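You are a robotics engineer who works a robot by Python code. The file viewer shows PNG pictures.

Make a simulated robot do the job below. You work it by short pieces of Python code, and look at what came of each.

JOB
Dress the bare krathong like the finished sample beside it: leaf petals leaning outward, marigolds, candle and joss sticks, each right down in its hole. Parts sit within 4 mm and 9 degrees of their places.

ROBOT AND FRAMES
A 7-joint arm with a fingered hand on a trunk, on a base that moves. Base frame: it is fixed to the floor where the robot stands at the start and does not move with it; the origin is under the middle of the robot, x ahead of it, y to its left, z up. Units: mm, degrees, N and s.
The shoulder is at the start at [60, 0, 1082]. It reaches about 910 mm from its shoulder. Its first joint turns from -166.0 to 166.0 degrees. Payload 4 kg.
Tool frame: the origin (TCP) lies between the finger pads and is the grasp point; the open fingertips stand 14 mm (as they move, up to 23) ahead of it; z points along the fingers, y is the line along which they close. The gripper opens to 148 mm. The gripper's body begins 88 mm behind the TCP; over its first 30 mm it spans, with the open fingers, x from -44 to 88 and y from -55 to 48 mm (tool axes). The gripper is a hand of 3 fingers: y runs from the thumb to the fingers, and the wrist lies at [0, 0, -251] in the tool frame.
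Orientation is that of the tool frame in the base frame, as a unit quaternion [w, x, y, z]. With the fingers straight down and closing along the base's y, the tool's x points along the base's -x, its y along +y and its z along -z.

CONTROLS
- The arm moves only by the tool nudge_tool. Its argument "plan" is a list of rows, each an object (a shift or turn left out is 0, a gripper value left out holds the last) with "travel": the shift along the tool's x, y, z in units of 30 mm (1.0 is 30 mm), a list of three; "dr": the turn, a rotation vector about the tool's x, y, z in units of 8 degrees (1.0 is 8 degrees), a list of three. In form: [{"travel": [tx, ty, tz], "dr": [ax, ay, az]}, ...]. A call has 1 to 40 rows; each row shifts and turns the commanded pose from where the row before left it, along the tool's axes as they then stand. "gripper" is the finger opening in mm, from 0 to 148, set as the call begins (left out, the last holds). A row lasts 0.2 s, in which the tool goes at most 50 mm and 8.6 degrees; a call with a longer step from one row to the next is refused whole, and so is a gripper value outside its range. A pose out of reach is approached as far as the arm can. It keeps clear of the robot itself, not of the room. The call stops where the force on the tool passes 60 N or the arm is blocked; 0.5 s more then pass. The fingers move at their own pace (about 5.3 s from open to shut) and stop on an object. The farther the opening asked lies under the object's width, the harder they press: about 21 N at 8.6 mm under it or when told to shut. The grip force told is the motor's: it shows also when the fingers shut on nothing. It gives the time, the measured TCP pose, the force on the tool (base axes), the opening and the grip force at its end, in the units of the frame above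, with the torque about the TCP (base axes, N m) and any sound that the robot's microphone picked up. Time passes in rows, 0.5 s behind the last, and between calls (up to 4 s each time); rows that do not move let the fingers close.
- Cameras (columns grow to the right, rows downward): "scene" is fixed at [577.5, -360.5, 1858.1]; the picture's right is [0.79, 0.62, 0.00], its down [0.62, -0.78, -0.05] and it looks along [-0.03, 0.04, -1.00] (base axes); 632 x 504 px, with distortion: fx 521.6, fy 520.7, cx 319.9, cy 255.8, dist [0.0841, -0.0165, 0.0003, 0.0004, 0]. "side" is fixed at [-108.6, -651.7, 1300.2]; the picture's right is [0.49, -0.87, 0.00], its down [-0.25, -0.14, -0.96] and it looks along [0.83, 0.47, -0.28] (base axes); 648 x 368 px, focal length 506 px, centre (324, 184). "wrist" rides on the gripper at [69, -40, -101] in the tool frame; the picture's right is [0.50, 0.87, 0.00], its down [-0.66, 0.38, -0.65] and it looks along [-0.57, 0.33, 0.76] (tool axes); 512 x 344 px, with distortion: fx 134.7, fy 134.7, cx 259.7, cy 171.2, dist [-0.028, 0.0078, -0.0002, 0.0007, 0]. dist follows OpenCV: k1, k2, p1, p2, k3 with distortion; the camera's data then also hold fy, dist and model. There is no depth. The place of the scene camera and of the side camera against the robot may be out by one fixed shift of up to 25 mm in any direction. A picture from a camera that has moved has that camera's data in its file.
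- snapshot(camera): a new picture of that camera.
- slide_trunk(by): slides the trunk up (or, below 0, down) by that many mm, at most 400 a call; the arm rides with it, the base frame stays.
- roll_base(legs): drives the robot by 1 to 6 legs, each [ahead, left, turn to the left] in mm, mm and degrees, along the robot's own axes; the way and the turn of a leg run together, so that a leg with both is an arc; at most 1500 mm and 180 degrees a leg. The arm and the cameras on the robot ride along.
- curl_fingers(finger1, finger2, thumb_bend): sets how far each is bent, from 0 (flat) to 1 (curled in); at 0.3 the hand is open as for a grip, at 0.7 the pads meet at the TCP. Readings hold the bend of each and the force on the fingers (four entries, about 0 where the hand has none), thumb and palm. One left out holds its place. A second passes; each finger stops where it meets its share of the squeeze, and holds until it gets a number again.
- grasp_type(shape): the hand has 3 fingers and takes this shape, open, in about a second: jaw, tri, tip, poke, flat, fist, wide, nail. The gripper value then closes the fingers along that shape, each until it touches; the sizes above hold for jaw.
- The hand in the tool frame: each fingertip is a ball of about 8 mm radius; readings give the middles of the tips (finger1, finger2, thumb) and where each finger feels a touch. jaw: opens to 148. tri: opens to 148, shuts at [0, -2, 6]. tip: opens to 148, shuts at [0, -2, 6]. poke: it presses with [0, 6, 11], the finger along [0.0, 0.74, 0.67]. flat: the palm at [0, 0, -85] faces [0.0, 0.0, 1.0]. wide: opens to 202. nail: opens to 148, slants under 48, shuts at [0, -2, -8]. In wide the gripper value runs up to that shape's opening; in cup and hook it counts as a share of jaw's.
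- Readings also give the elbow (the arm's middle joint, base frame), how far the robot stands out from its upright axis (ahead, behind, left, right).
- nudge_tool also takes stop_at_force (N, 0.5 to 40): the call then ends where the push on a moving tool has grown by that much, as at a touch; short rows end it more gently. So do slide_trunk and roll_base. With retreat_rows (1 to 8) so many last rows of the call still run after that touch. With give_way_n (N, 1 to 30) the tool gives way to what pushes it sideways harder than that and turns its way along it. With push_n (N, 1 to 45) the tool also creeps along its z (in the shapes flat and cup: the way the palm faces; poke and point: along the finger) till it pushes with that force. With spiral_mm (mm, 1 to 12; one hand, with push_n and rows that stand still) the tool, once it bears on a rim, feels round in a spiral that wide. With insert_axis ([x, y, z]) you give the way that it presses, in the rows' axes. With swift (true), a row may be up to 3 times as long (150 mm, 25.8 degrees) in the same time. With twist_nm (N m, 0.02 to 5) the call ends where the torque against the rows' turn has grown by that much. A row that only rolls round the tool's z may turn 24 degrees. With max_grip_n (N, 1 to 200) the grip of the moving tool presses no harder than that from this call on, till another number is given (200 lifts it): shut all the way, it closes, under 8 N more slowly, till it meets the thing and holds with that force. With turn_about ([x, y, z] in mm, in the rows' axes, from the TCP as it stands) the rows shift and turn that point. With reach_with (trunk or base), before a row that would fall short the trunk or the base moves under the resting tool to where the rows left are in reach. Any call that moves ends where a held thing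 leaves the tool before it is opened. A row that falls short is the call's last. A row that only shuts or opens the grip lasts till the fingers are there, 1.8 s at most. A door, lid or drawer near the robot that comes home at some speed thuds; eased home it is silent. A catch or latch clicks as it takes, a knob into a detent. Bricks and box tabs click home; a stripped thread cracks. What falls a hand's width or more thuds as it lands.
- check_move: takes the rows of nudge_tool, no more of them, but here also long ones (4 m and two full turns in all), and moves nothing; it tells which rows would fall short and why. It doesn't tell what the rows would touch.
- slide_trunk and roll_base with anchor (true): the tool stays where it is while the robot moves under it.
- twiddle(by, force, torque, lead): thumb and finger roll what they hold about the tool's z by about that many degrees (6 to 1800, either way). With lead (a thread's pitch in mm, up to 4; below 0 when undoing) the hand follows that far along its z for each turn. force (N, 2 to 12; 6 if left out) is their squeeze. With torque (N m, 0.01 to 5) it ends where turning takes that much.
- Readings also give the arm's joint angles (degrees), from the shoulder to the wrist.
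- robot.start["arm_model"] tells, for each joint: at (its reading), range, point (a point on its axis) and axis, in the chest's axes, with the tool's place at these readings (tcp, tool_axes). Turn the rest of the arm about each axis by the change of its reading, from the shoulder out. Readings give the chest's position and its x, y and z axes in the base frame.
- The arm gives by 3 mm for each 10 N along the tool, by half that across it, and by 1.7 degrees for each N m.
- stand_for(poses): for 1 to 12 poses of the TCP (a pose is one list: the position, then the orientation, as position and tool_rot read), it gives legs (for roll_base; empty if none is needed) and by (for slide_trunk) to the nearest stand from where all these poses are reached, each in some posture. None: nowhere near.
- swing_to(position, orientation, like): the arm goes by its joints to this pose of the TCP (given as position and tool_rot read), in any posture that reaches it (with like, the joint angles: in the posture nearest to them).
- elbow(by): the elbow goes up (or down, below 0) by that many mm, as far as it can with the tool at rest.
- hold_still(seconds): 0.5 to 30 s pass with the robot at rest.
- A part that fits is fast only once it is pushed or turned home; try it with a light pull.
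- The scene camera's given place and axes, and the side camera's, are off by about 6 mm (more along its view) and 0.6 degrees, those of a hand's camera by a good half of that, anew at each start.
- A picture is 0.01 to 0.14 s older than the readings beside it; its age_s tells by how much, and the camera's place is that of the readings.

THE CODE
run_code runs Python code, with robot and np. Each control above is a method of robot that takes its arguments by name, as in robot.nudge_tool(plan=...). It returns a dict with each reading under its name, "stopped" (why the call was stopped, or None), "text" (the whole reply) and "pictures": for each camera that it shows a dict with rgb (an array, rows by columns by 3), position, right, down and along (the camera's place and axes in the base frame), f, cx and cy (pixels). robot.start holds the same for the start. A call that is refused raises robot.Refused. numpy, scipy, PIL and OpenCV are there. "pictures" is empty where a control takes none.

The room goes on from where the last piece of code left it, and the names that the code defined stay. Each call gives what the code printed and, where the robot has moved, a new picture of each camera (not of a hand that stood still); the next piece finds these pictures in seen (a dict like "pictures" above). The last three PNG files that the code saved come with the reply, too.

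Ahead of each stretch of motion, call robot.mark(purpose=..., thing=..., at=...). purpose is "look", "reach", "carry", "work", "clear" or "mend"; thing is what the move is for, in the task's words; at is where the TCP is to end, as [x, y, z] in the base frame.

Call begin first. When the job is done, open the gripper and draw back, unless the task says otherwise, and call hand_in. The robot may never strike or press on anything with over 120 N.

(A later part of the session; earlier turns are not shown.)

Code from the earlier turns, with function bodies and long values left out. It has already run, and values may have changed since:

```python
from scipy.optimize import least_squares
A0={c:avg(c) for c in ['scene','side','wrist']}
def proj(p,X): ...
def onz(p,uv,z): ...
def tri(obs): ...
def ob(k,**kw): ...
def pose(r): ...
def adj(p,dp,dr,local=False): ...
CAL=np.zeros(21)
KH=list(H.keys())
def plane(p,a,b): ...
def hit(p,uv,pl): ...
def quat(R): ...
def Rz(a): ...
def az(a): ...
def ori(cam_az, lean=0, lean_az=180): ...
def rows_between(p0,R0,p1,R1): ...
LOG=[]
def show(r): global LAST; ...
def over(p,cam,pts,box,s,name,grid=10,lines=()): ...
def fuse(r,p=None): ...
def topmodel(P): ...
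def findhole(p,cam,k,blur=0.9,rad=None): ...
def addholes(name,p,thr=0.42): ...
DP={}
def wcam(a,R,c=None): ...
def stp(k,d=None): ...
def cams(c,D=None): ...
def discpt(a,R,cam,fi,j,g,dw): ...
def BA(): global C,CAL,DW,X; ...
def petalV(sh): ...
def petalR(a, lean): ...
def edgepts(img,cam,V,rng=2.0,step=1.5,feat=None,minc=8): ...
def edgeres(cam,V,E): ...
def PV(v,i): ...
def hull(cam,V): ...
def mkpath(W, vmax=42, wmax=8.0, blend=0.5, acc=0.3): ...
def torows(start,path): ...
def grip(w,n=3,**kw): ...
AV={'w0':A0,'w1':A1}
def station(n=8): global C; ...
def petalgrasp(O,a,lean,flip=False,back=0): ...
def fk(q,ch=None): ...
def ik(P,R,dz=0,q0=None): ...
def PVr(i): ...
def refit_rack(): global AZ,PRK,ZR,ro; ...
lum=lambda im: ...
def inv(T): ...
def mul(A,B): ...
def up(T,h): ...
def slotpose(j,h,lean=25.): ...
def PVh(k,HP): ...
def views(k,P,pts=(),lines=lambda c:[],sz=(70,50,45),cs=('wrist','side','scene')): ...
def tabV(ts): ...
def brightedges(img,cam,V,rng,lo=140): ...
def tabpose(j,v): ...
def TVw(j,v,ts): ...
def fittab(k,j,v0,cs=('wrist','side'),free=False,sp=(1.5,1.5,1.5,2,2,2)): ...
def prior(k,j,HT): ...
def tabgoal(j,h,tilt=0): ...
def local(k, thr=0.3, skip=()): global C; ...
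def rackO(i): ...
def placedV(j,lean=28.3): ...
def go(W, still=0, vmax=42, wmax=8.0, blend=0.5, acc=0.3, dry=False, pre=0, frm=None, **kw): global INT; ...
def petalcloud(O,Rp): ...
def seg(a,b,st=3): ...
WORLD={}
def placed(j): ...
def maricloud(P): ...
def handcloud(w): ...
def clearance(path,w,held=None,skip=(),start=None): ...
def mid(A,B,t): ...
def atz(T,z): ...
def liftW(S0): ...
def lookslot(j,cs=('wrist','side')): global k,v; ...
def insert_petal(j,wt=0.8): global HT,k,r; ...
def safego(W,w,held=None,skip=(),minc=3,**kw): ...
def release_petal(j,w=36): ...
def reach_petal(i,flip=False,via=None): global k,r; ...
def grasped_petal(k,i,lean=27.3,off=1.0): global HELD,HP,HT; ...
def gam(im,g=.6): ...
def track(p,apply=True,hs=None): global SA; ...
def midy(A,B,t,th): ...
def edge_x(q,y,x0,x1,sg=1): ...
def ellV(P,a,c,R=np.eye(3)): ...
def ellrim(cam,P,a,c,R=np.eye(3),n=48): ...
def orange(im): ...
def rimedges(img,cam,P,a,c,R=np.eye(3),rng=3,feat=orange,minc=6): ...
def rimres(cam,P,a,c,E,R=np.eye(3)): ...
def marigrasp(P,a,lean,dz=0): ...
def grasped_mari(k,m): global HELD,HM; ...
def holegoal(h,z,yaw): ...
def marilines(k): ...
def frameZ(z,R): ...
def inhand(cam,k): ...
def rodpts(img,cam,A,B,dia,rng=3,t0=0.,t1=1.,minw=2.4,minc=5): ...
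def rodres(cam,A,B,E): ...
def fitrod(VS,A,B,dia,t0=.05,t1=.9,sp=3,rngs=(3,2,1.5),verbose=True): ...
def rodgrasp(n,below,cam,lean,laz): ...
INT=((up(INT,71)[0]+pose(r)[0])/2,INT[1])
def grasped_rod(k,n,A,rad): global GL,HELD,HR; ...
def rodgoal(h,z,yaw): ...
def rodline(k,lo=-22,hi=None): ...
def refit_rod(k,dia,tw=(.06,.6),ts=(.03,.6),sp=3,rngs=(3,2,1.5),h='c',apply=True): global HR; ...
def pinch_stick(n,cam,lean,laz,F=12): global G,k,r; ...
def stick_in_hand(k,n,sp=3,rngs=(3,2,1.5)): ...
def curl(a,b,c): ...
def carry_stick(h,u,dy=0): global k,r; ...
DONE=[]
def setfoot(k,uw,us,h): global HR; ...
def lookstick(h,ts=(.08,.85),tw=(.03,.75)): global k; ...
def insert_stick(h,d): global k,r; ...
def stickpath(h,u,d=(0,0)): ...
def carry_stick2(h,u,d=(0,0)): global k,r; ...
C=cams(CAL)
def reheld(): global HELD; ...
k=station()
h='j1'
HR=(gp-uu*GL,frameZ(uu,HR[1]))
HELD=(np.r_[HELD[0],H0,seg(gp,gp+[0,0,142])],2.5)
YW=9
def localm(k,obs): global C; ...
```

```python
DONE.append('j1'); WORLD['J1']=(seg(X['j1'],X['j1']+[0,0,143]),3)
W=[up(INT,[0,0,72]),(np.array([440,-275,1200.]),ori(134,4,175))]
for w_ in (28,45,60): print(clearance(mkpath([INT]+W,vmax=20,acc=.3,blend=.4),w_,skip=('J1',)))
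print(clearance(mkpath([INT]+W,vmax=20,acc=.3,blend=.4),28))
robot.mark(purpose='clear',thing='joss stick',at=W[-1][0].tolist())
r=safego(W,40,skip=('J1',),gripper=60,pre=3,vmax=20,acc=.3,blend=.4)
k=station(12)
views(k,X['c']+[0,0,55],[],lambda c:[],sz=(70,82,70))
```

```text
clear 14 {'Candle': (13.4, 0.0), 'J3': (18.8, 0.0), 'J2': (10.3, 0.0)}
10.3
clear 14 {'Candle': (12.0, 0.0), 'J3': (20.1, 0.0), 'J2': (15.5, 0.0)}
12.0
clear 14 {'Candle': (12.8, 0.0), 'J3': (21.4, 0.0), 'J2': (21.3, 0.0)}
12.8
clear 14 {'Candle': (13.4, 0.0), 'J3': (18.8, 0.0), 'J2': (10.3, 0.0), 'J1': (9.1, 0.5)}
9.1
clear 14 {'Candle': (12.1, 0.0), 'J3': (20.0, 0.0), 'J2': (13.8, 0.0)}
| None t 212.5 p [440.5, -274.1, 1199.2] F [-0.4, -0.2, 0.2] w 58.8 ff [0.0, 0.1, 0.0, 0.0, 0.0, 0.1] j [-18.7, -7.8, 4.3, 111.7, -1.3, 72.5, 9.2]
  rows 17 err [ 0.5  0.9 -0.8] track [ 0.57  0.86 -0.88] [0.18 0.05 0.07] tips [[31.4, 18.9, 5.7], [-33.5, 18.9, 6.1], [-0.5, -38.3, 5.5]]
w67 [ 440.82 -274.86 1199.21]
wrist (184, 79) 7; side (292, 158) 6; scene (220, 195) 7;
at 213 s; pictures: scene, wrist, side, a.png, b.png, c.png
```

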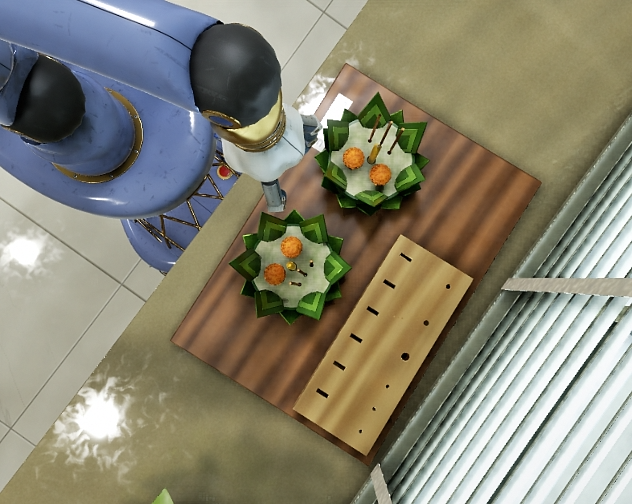

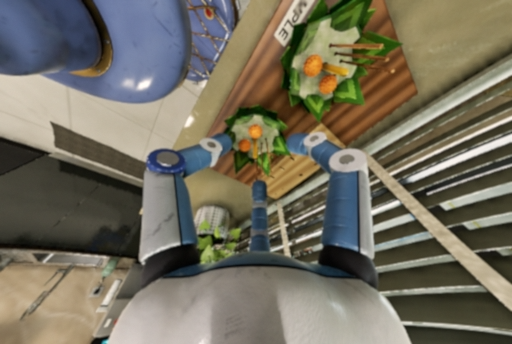

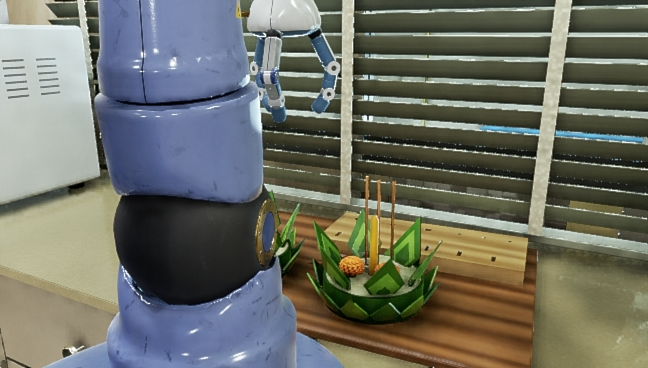

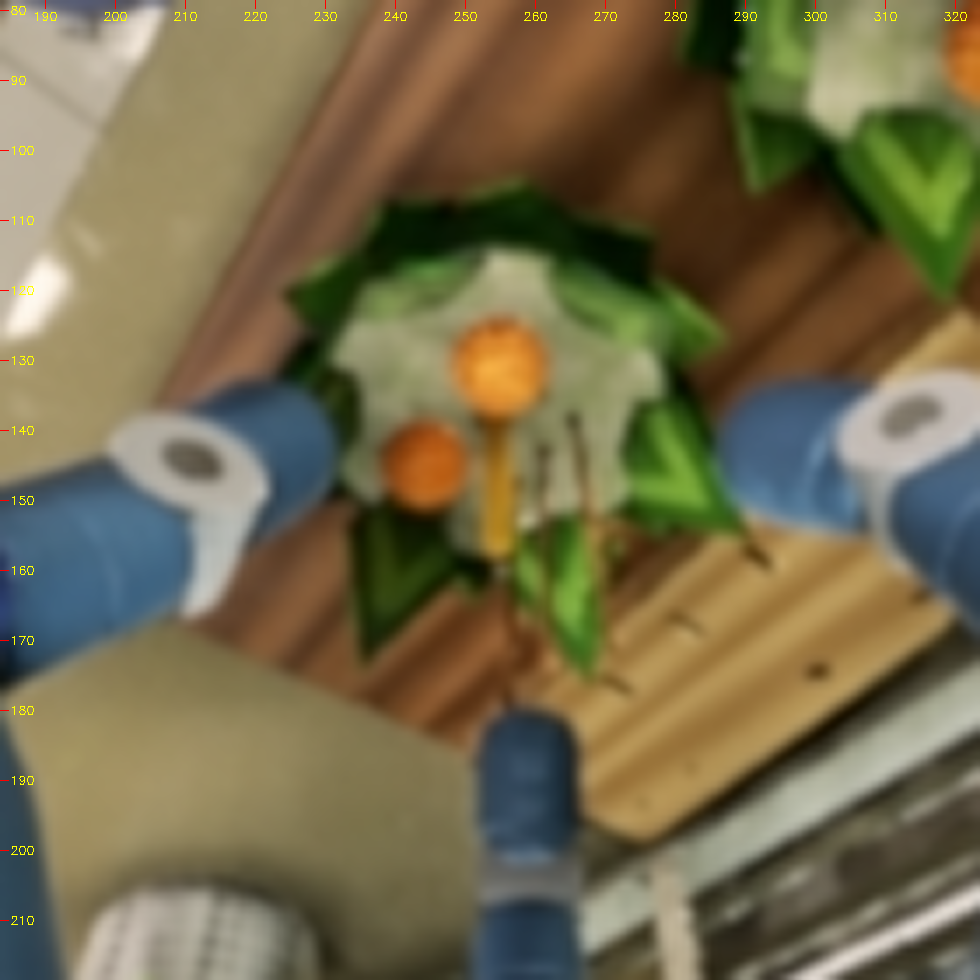

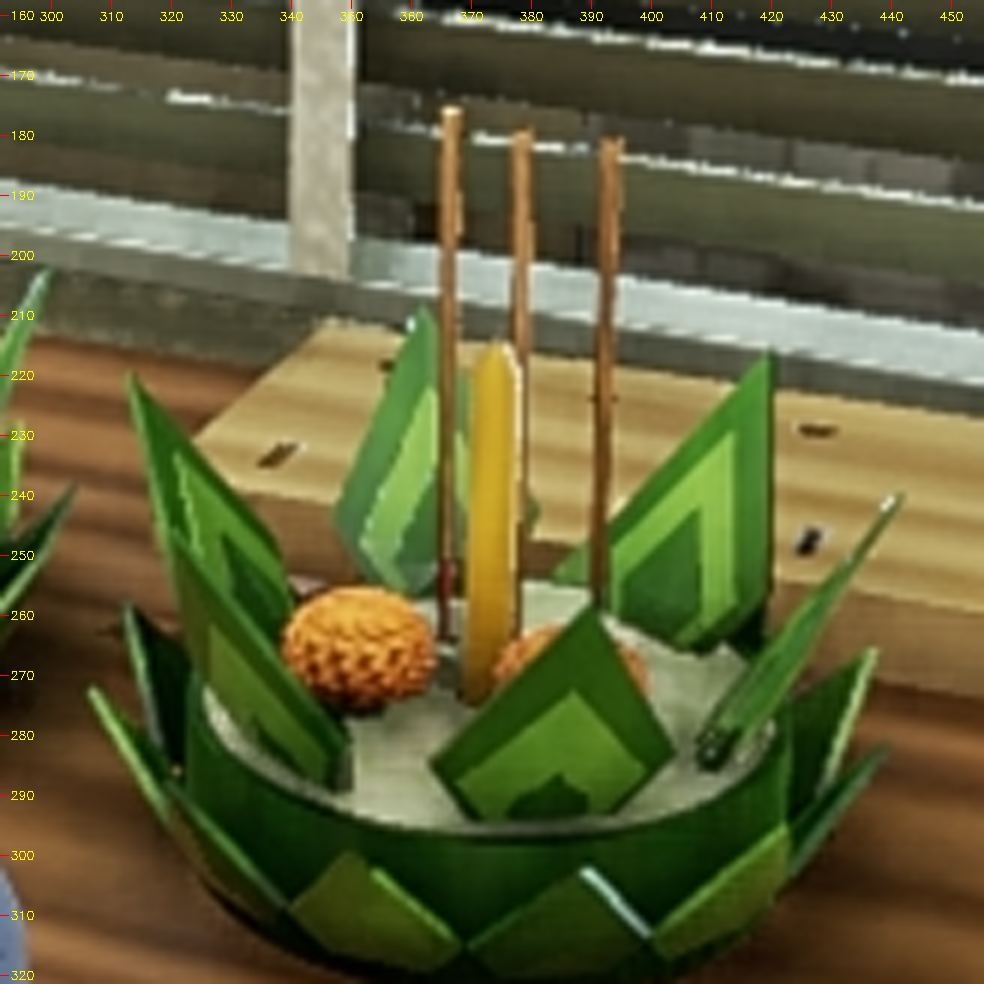

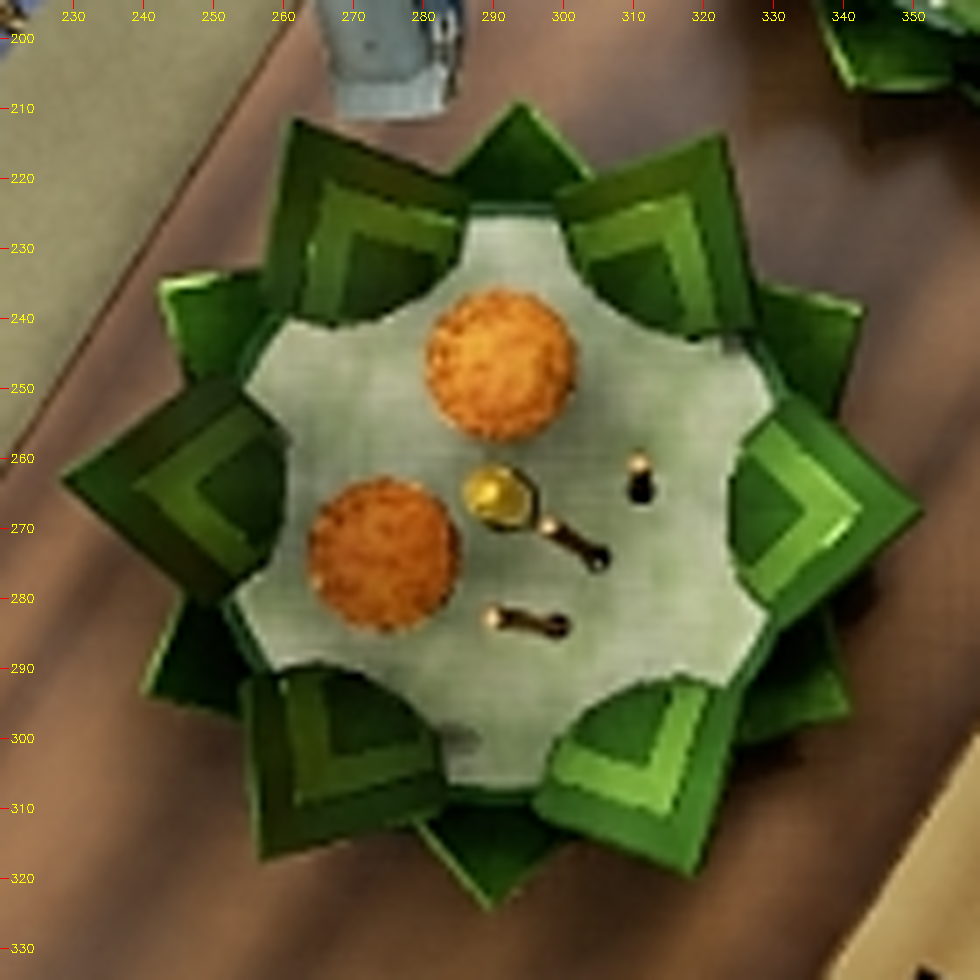

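```python
M={'j1':((310.7,260.8),(366.7,175.6)),'j2':((297.9,269.8),(378.4,179.3)),'j3':((290,282.9),(393.3,180.8)),'c':((289.3,264.9),(374.4,214.8)),
's0':((351.5,267.5),(362.3,208)),'s1':((322.6,213.3),(313.3,219.3)),'s2':((261.6,211.1),(319.9,245.5)),'s3':((228,263.2),(390.3,258.2)),'s4':((256.8,317.4),(442,239.6)),'s5':((318.8,319.8),(420.1,215.5)),
'm1':((291,246.7),(351.2,265)),'m2':((274.4,273.8),(386.6,271.5))}
for h_,(us_,ud_) in M.items():
    P_,e_=tri([(C['scene'],us_),(C['side'],ud_)]);d_=P_-X[h_];dc=P_-X['c']
    print(h_,'rel hole',d_,'lean',np.degrees(np.arctan2(np.hypot(*d_[:2]),d_[2])).round(1),'radius',np.hypot(*dc[:2]).round(1),'az',np.degrees(np.arctan2(dc[1],dc[0])).round(1),'err',e_)
SC_=np.mean([X['st%d'%i] for i in range(6)],0)
print('sample tips',[(np.hypot(*(X['st%d'%i]-SC_)[:2]).round(1),(X['st%d'%i][2]-939.1).round(1)) for i in range(6)],X['Sct'][2]-939.1,X['SM1'][2]-939.1,X['SM2'][2]-939.1)
print(track(AV[k]['scene']))
over(AV[k]['scene'],C['scene'],[],(305,85,445,225),7,'a.png')
over(AV[k]['wrist'],C[k],[],(275,0,415,140),7,'b.png')
over(A0['side'],C['side'],[],(185,130,325,270),7,'c.png')
```

```text
j1 rel hole [ -0.26   2.57 143.76] lean 1.0 radius 35.0 az 46.4 err [0.26 0.26]
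j2 rel hole [ -9.07   0.38 142.83] lean 3.6 radius 18.0 az 11.0 err [0.32 0.32]
j3 rel hole [ -8.72  -2.01 143.08] lean 3.6 radius 27.8 az -42.3 err [0.37 0.37]
c rel hole [ 0.45  0.47 93.8 ] lean 0.4 radius 0.6 az 45.9 err [0.25 0.25]
s0 rel hole [31.92 22.7  70.27] lean 29.1 radius 99.1 az 36.0 err [0.48 0.48]
s1 rel hole [-3.58 38.54 72.16] lean 28.2 radius 98.6 az 96.2 err [0.19 0.19]
s2 rel hole [-34.65  16.11  70.68] lean 28.4 radius 98.3 az 156.0 err [0.01 0.01]
s3 rel hole [-31.12 -23.14  70.54] lean 28.8 radius 98.6 az -143.5 err [0.29 0.29]
s4 rel hole [  4.22 -38.41  71.67] lean 28.3 radius 98.4 az -83.5 err [0.2 0.2]
s5 rel hole [ 35.65 -14.93  71.49] lean 28.4 radius 98.5 az -23.1 err [0.57 0.57]
m1 rel hole [-0.39  1.04 16.87] lean 3.8 radius 33.3 az 129.6 err [0.34 0.34]
m2 rel hole [ 0.4   0.48 16.6 ] lean 2.2 radius 31.7 az -117.1 err [0.32 0.32]
sample tips [(np.float64(93.6), np.float64(74.3)), (np.float64(92.0), np.float64(77.1)), (np.float64(92.7), np.float64(73.2)), (np.float64(92.4), np.float64(73.5)), (np.float64(94.3), np.float64(75.5)), (np.float64(92.1), np.float64(73.7))] 94.74157322318149 16.676051964544058 17.34507001212512
track: too few []
None
at 213 s; pictures: a.png, b.png, c.png
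```

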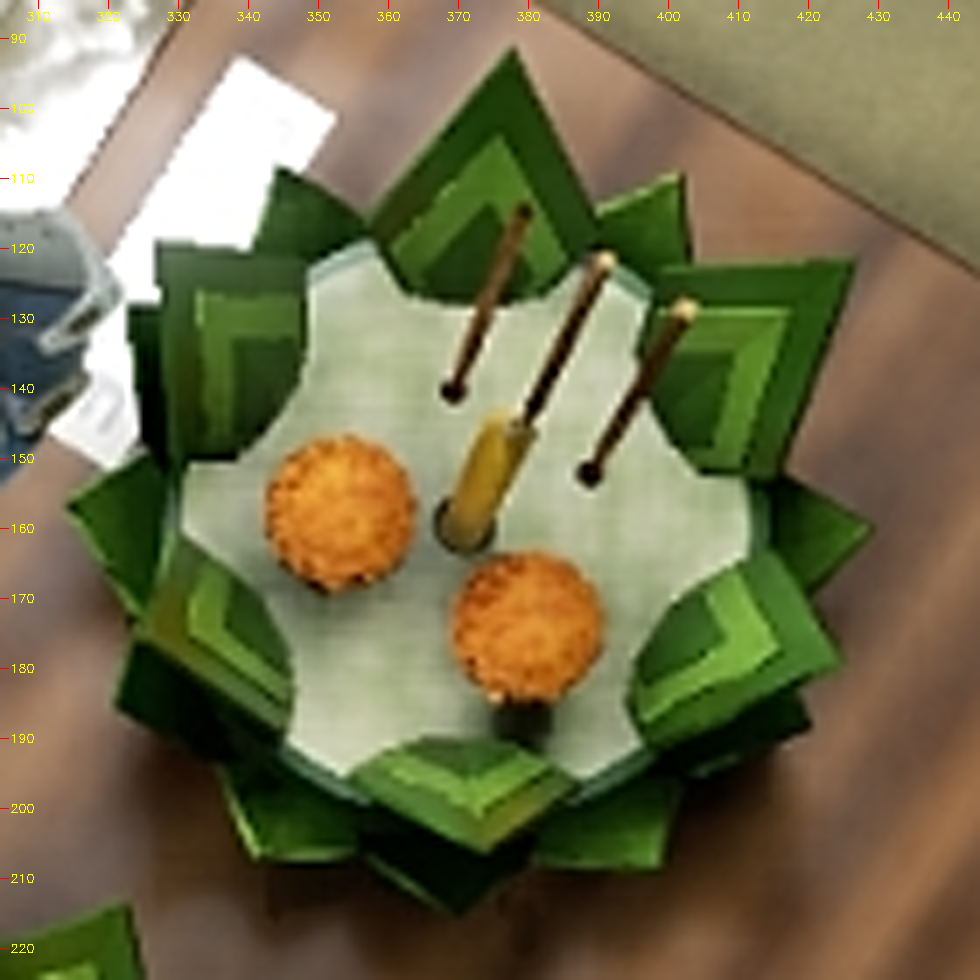

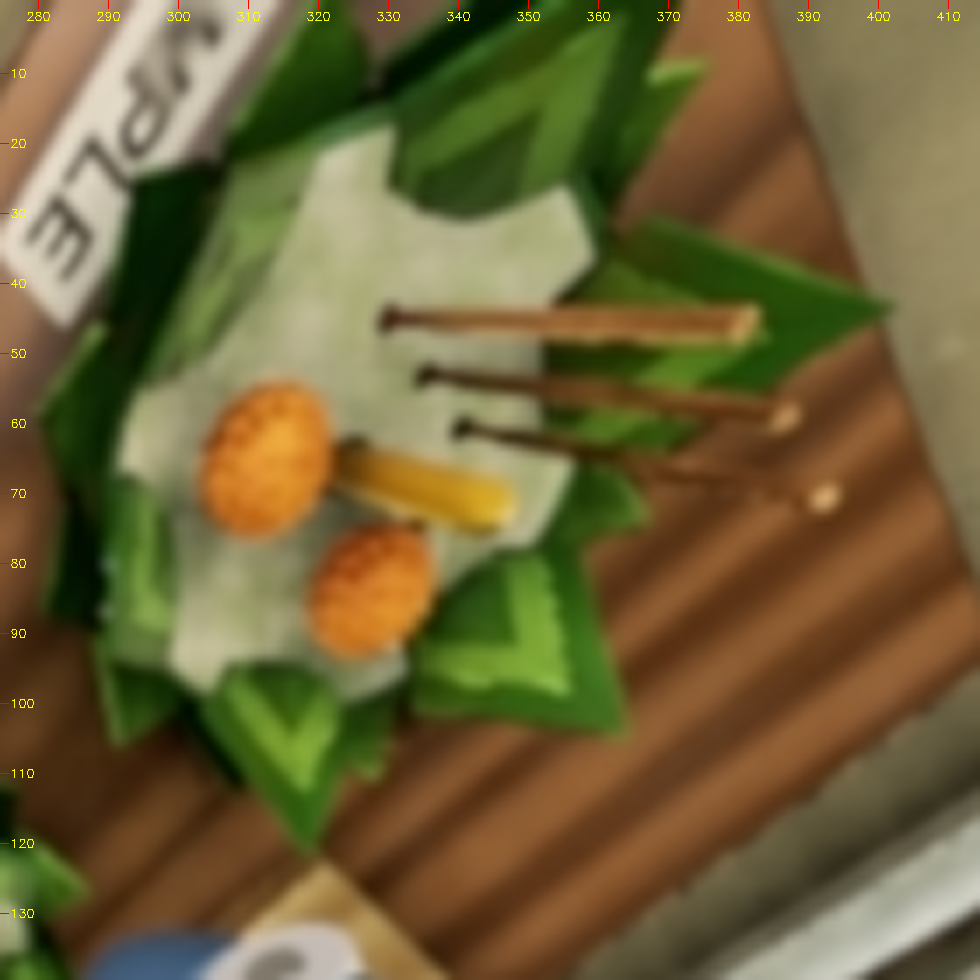

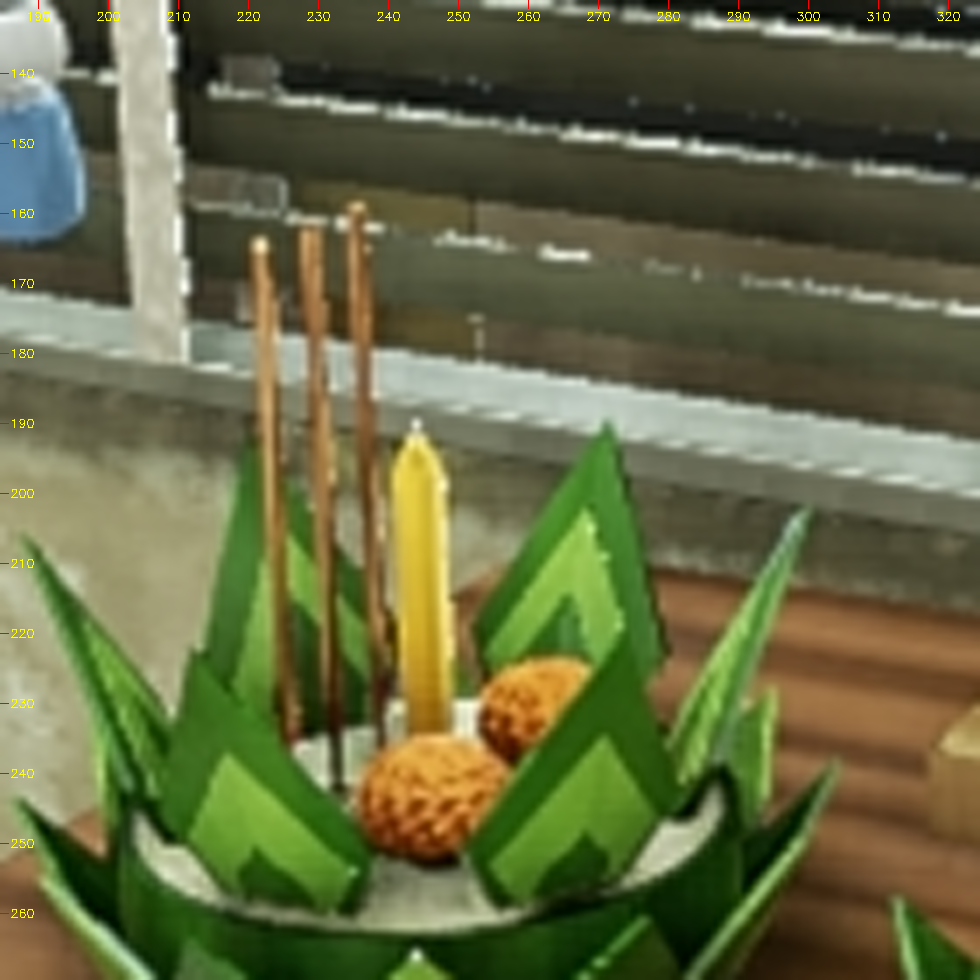

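```python
for a_,b_,c_ in zip([(379.5,114.6),(390.8,121.7),(402.3,128.9)],[(221.6,164.2),(228.8,162.2),(235.5,159.2)],[(381,45.5),(386.5,59),(392,70.6)]):
    P_,e_=tri([(C['scene'],a_),(C['side'],b_),(C[k],c_)]);print('sample stick top',(P_[2]-939.1).round(1),e_)
from PIL import Image
for c_,n_ in (('scene','a.png'),('side','b.png')):
    i0=np.asarray(A0[c_]['rgb'],float);i1=np.asarray(AV[k][c_]['rgb'],float)
    im=np.concatenate([np.concatenate([i0,i1],1),np.concatenate([np.clip(abs(i1-i0)*3,0,255),(i0+i1)/2],1)],0)
    Image.fromarray(im.clip(0,255).astype('uint8')).save(n_)
print([ (q['t'],l) for q in LOG for l in q['text'].split('\n') if any(w_ in l.lower() for w_ in ('thud','crack','sound','heard','bump'))])
```

```text
sample stick top 143.8 [0.5  0.3  0.26]
sample stick top 142.9 [0.38 0.33 0.59]
sample stick top 143.5 [0.41 0.21 0.5 ]
[]
at 213 s; pictures: a.png, b.png
```

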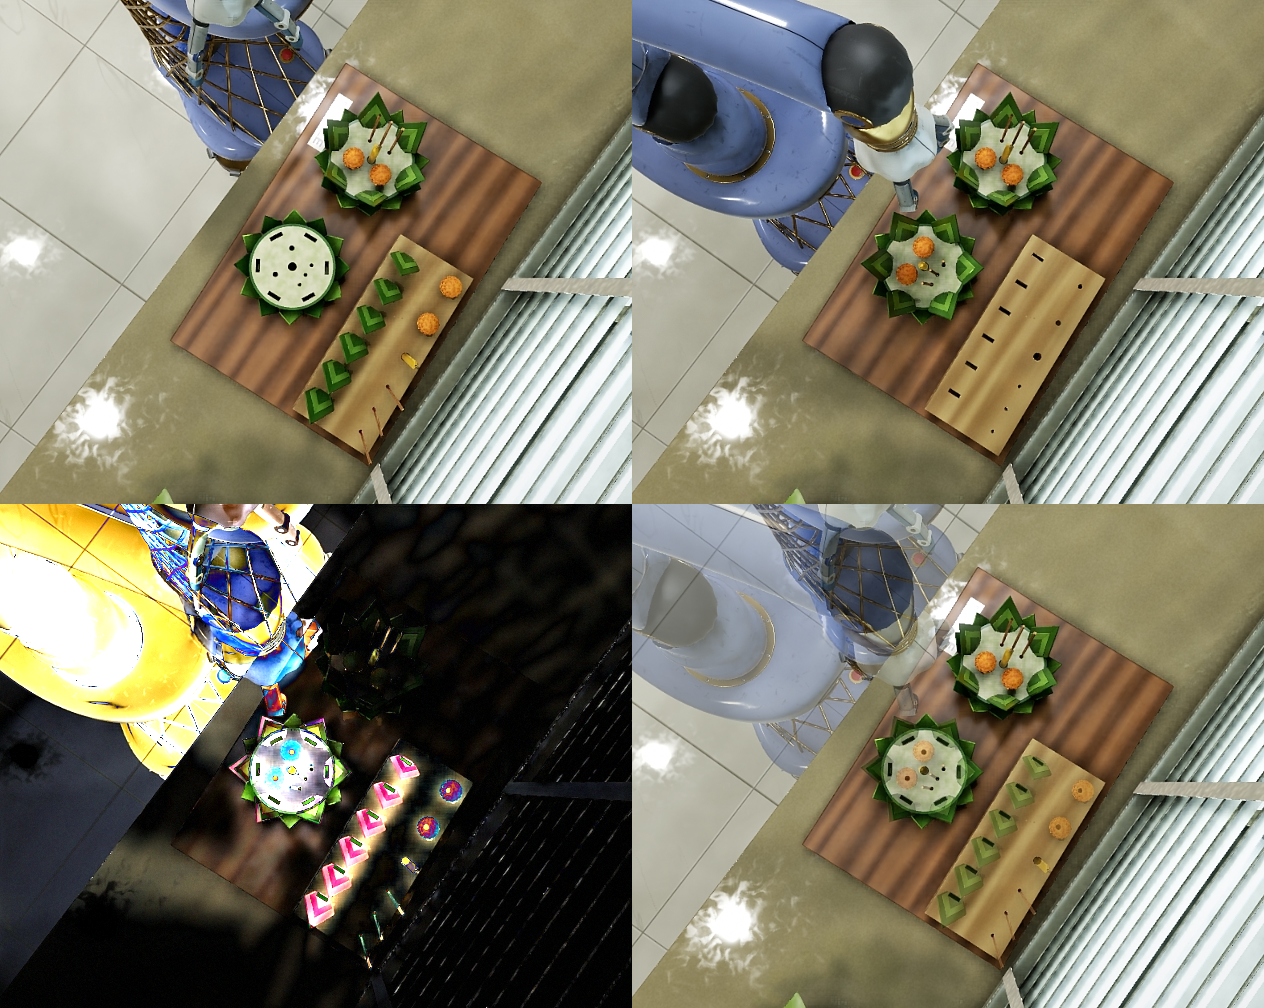

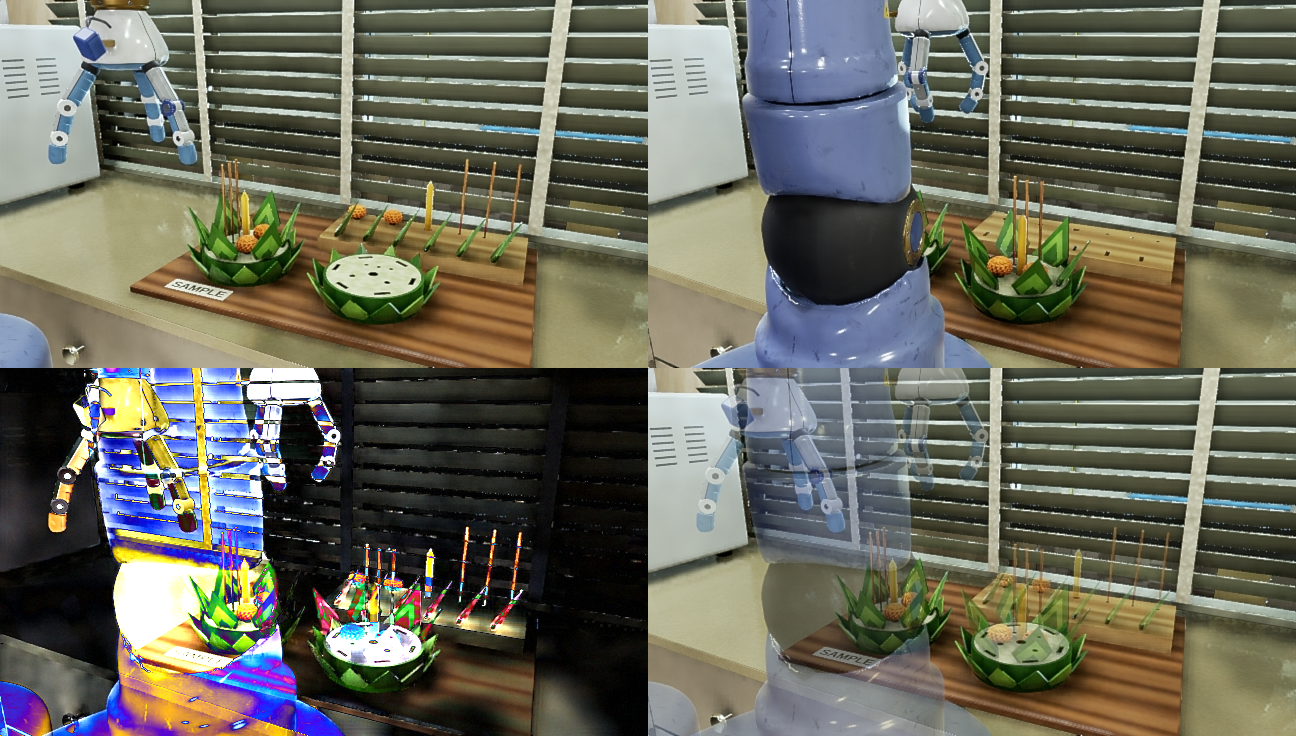

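Request:
hand_in()

```text
Handed in.
```

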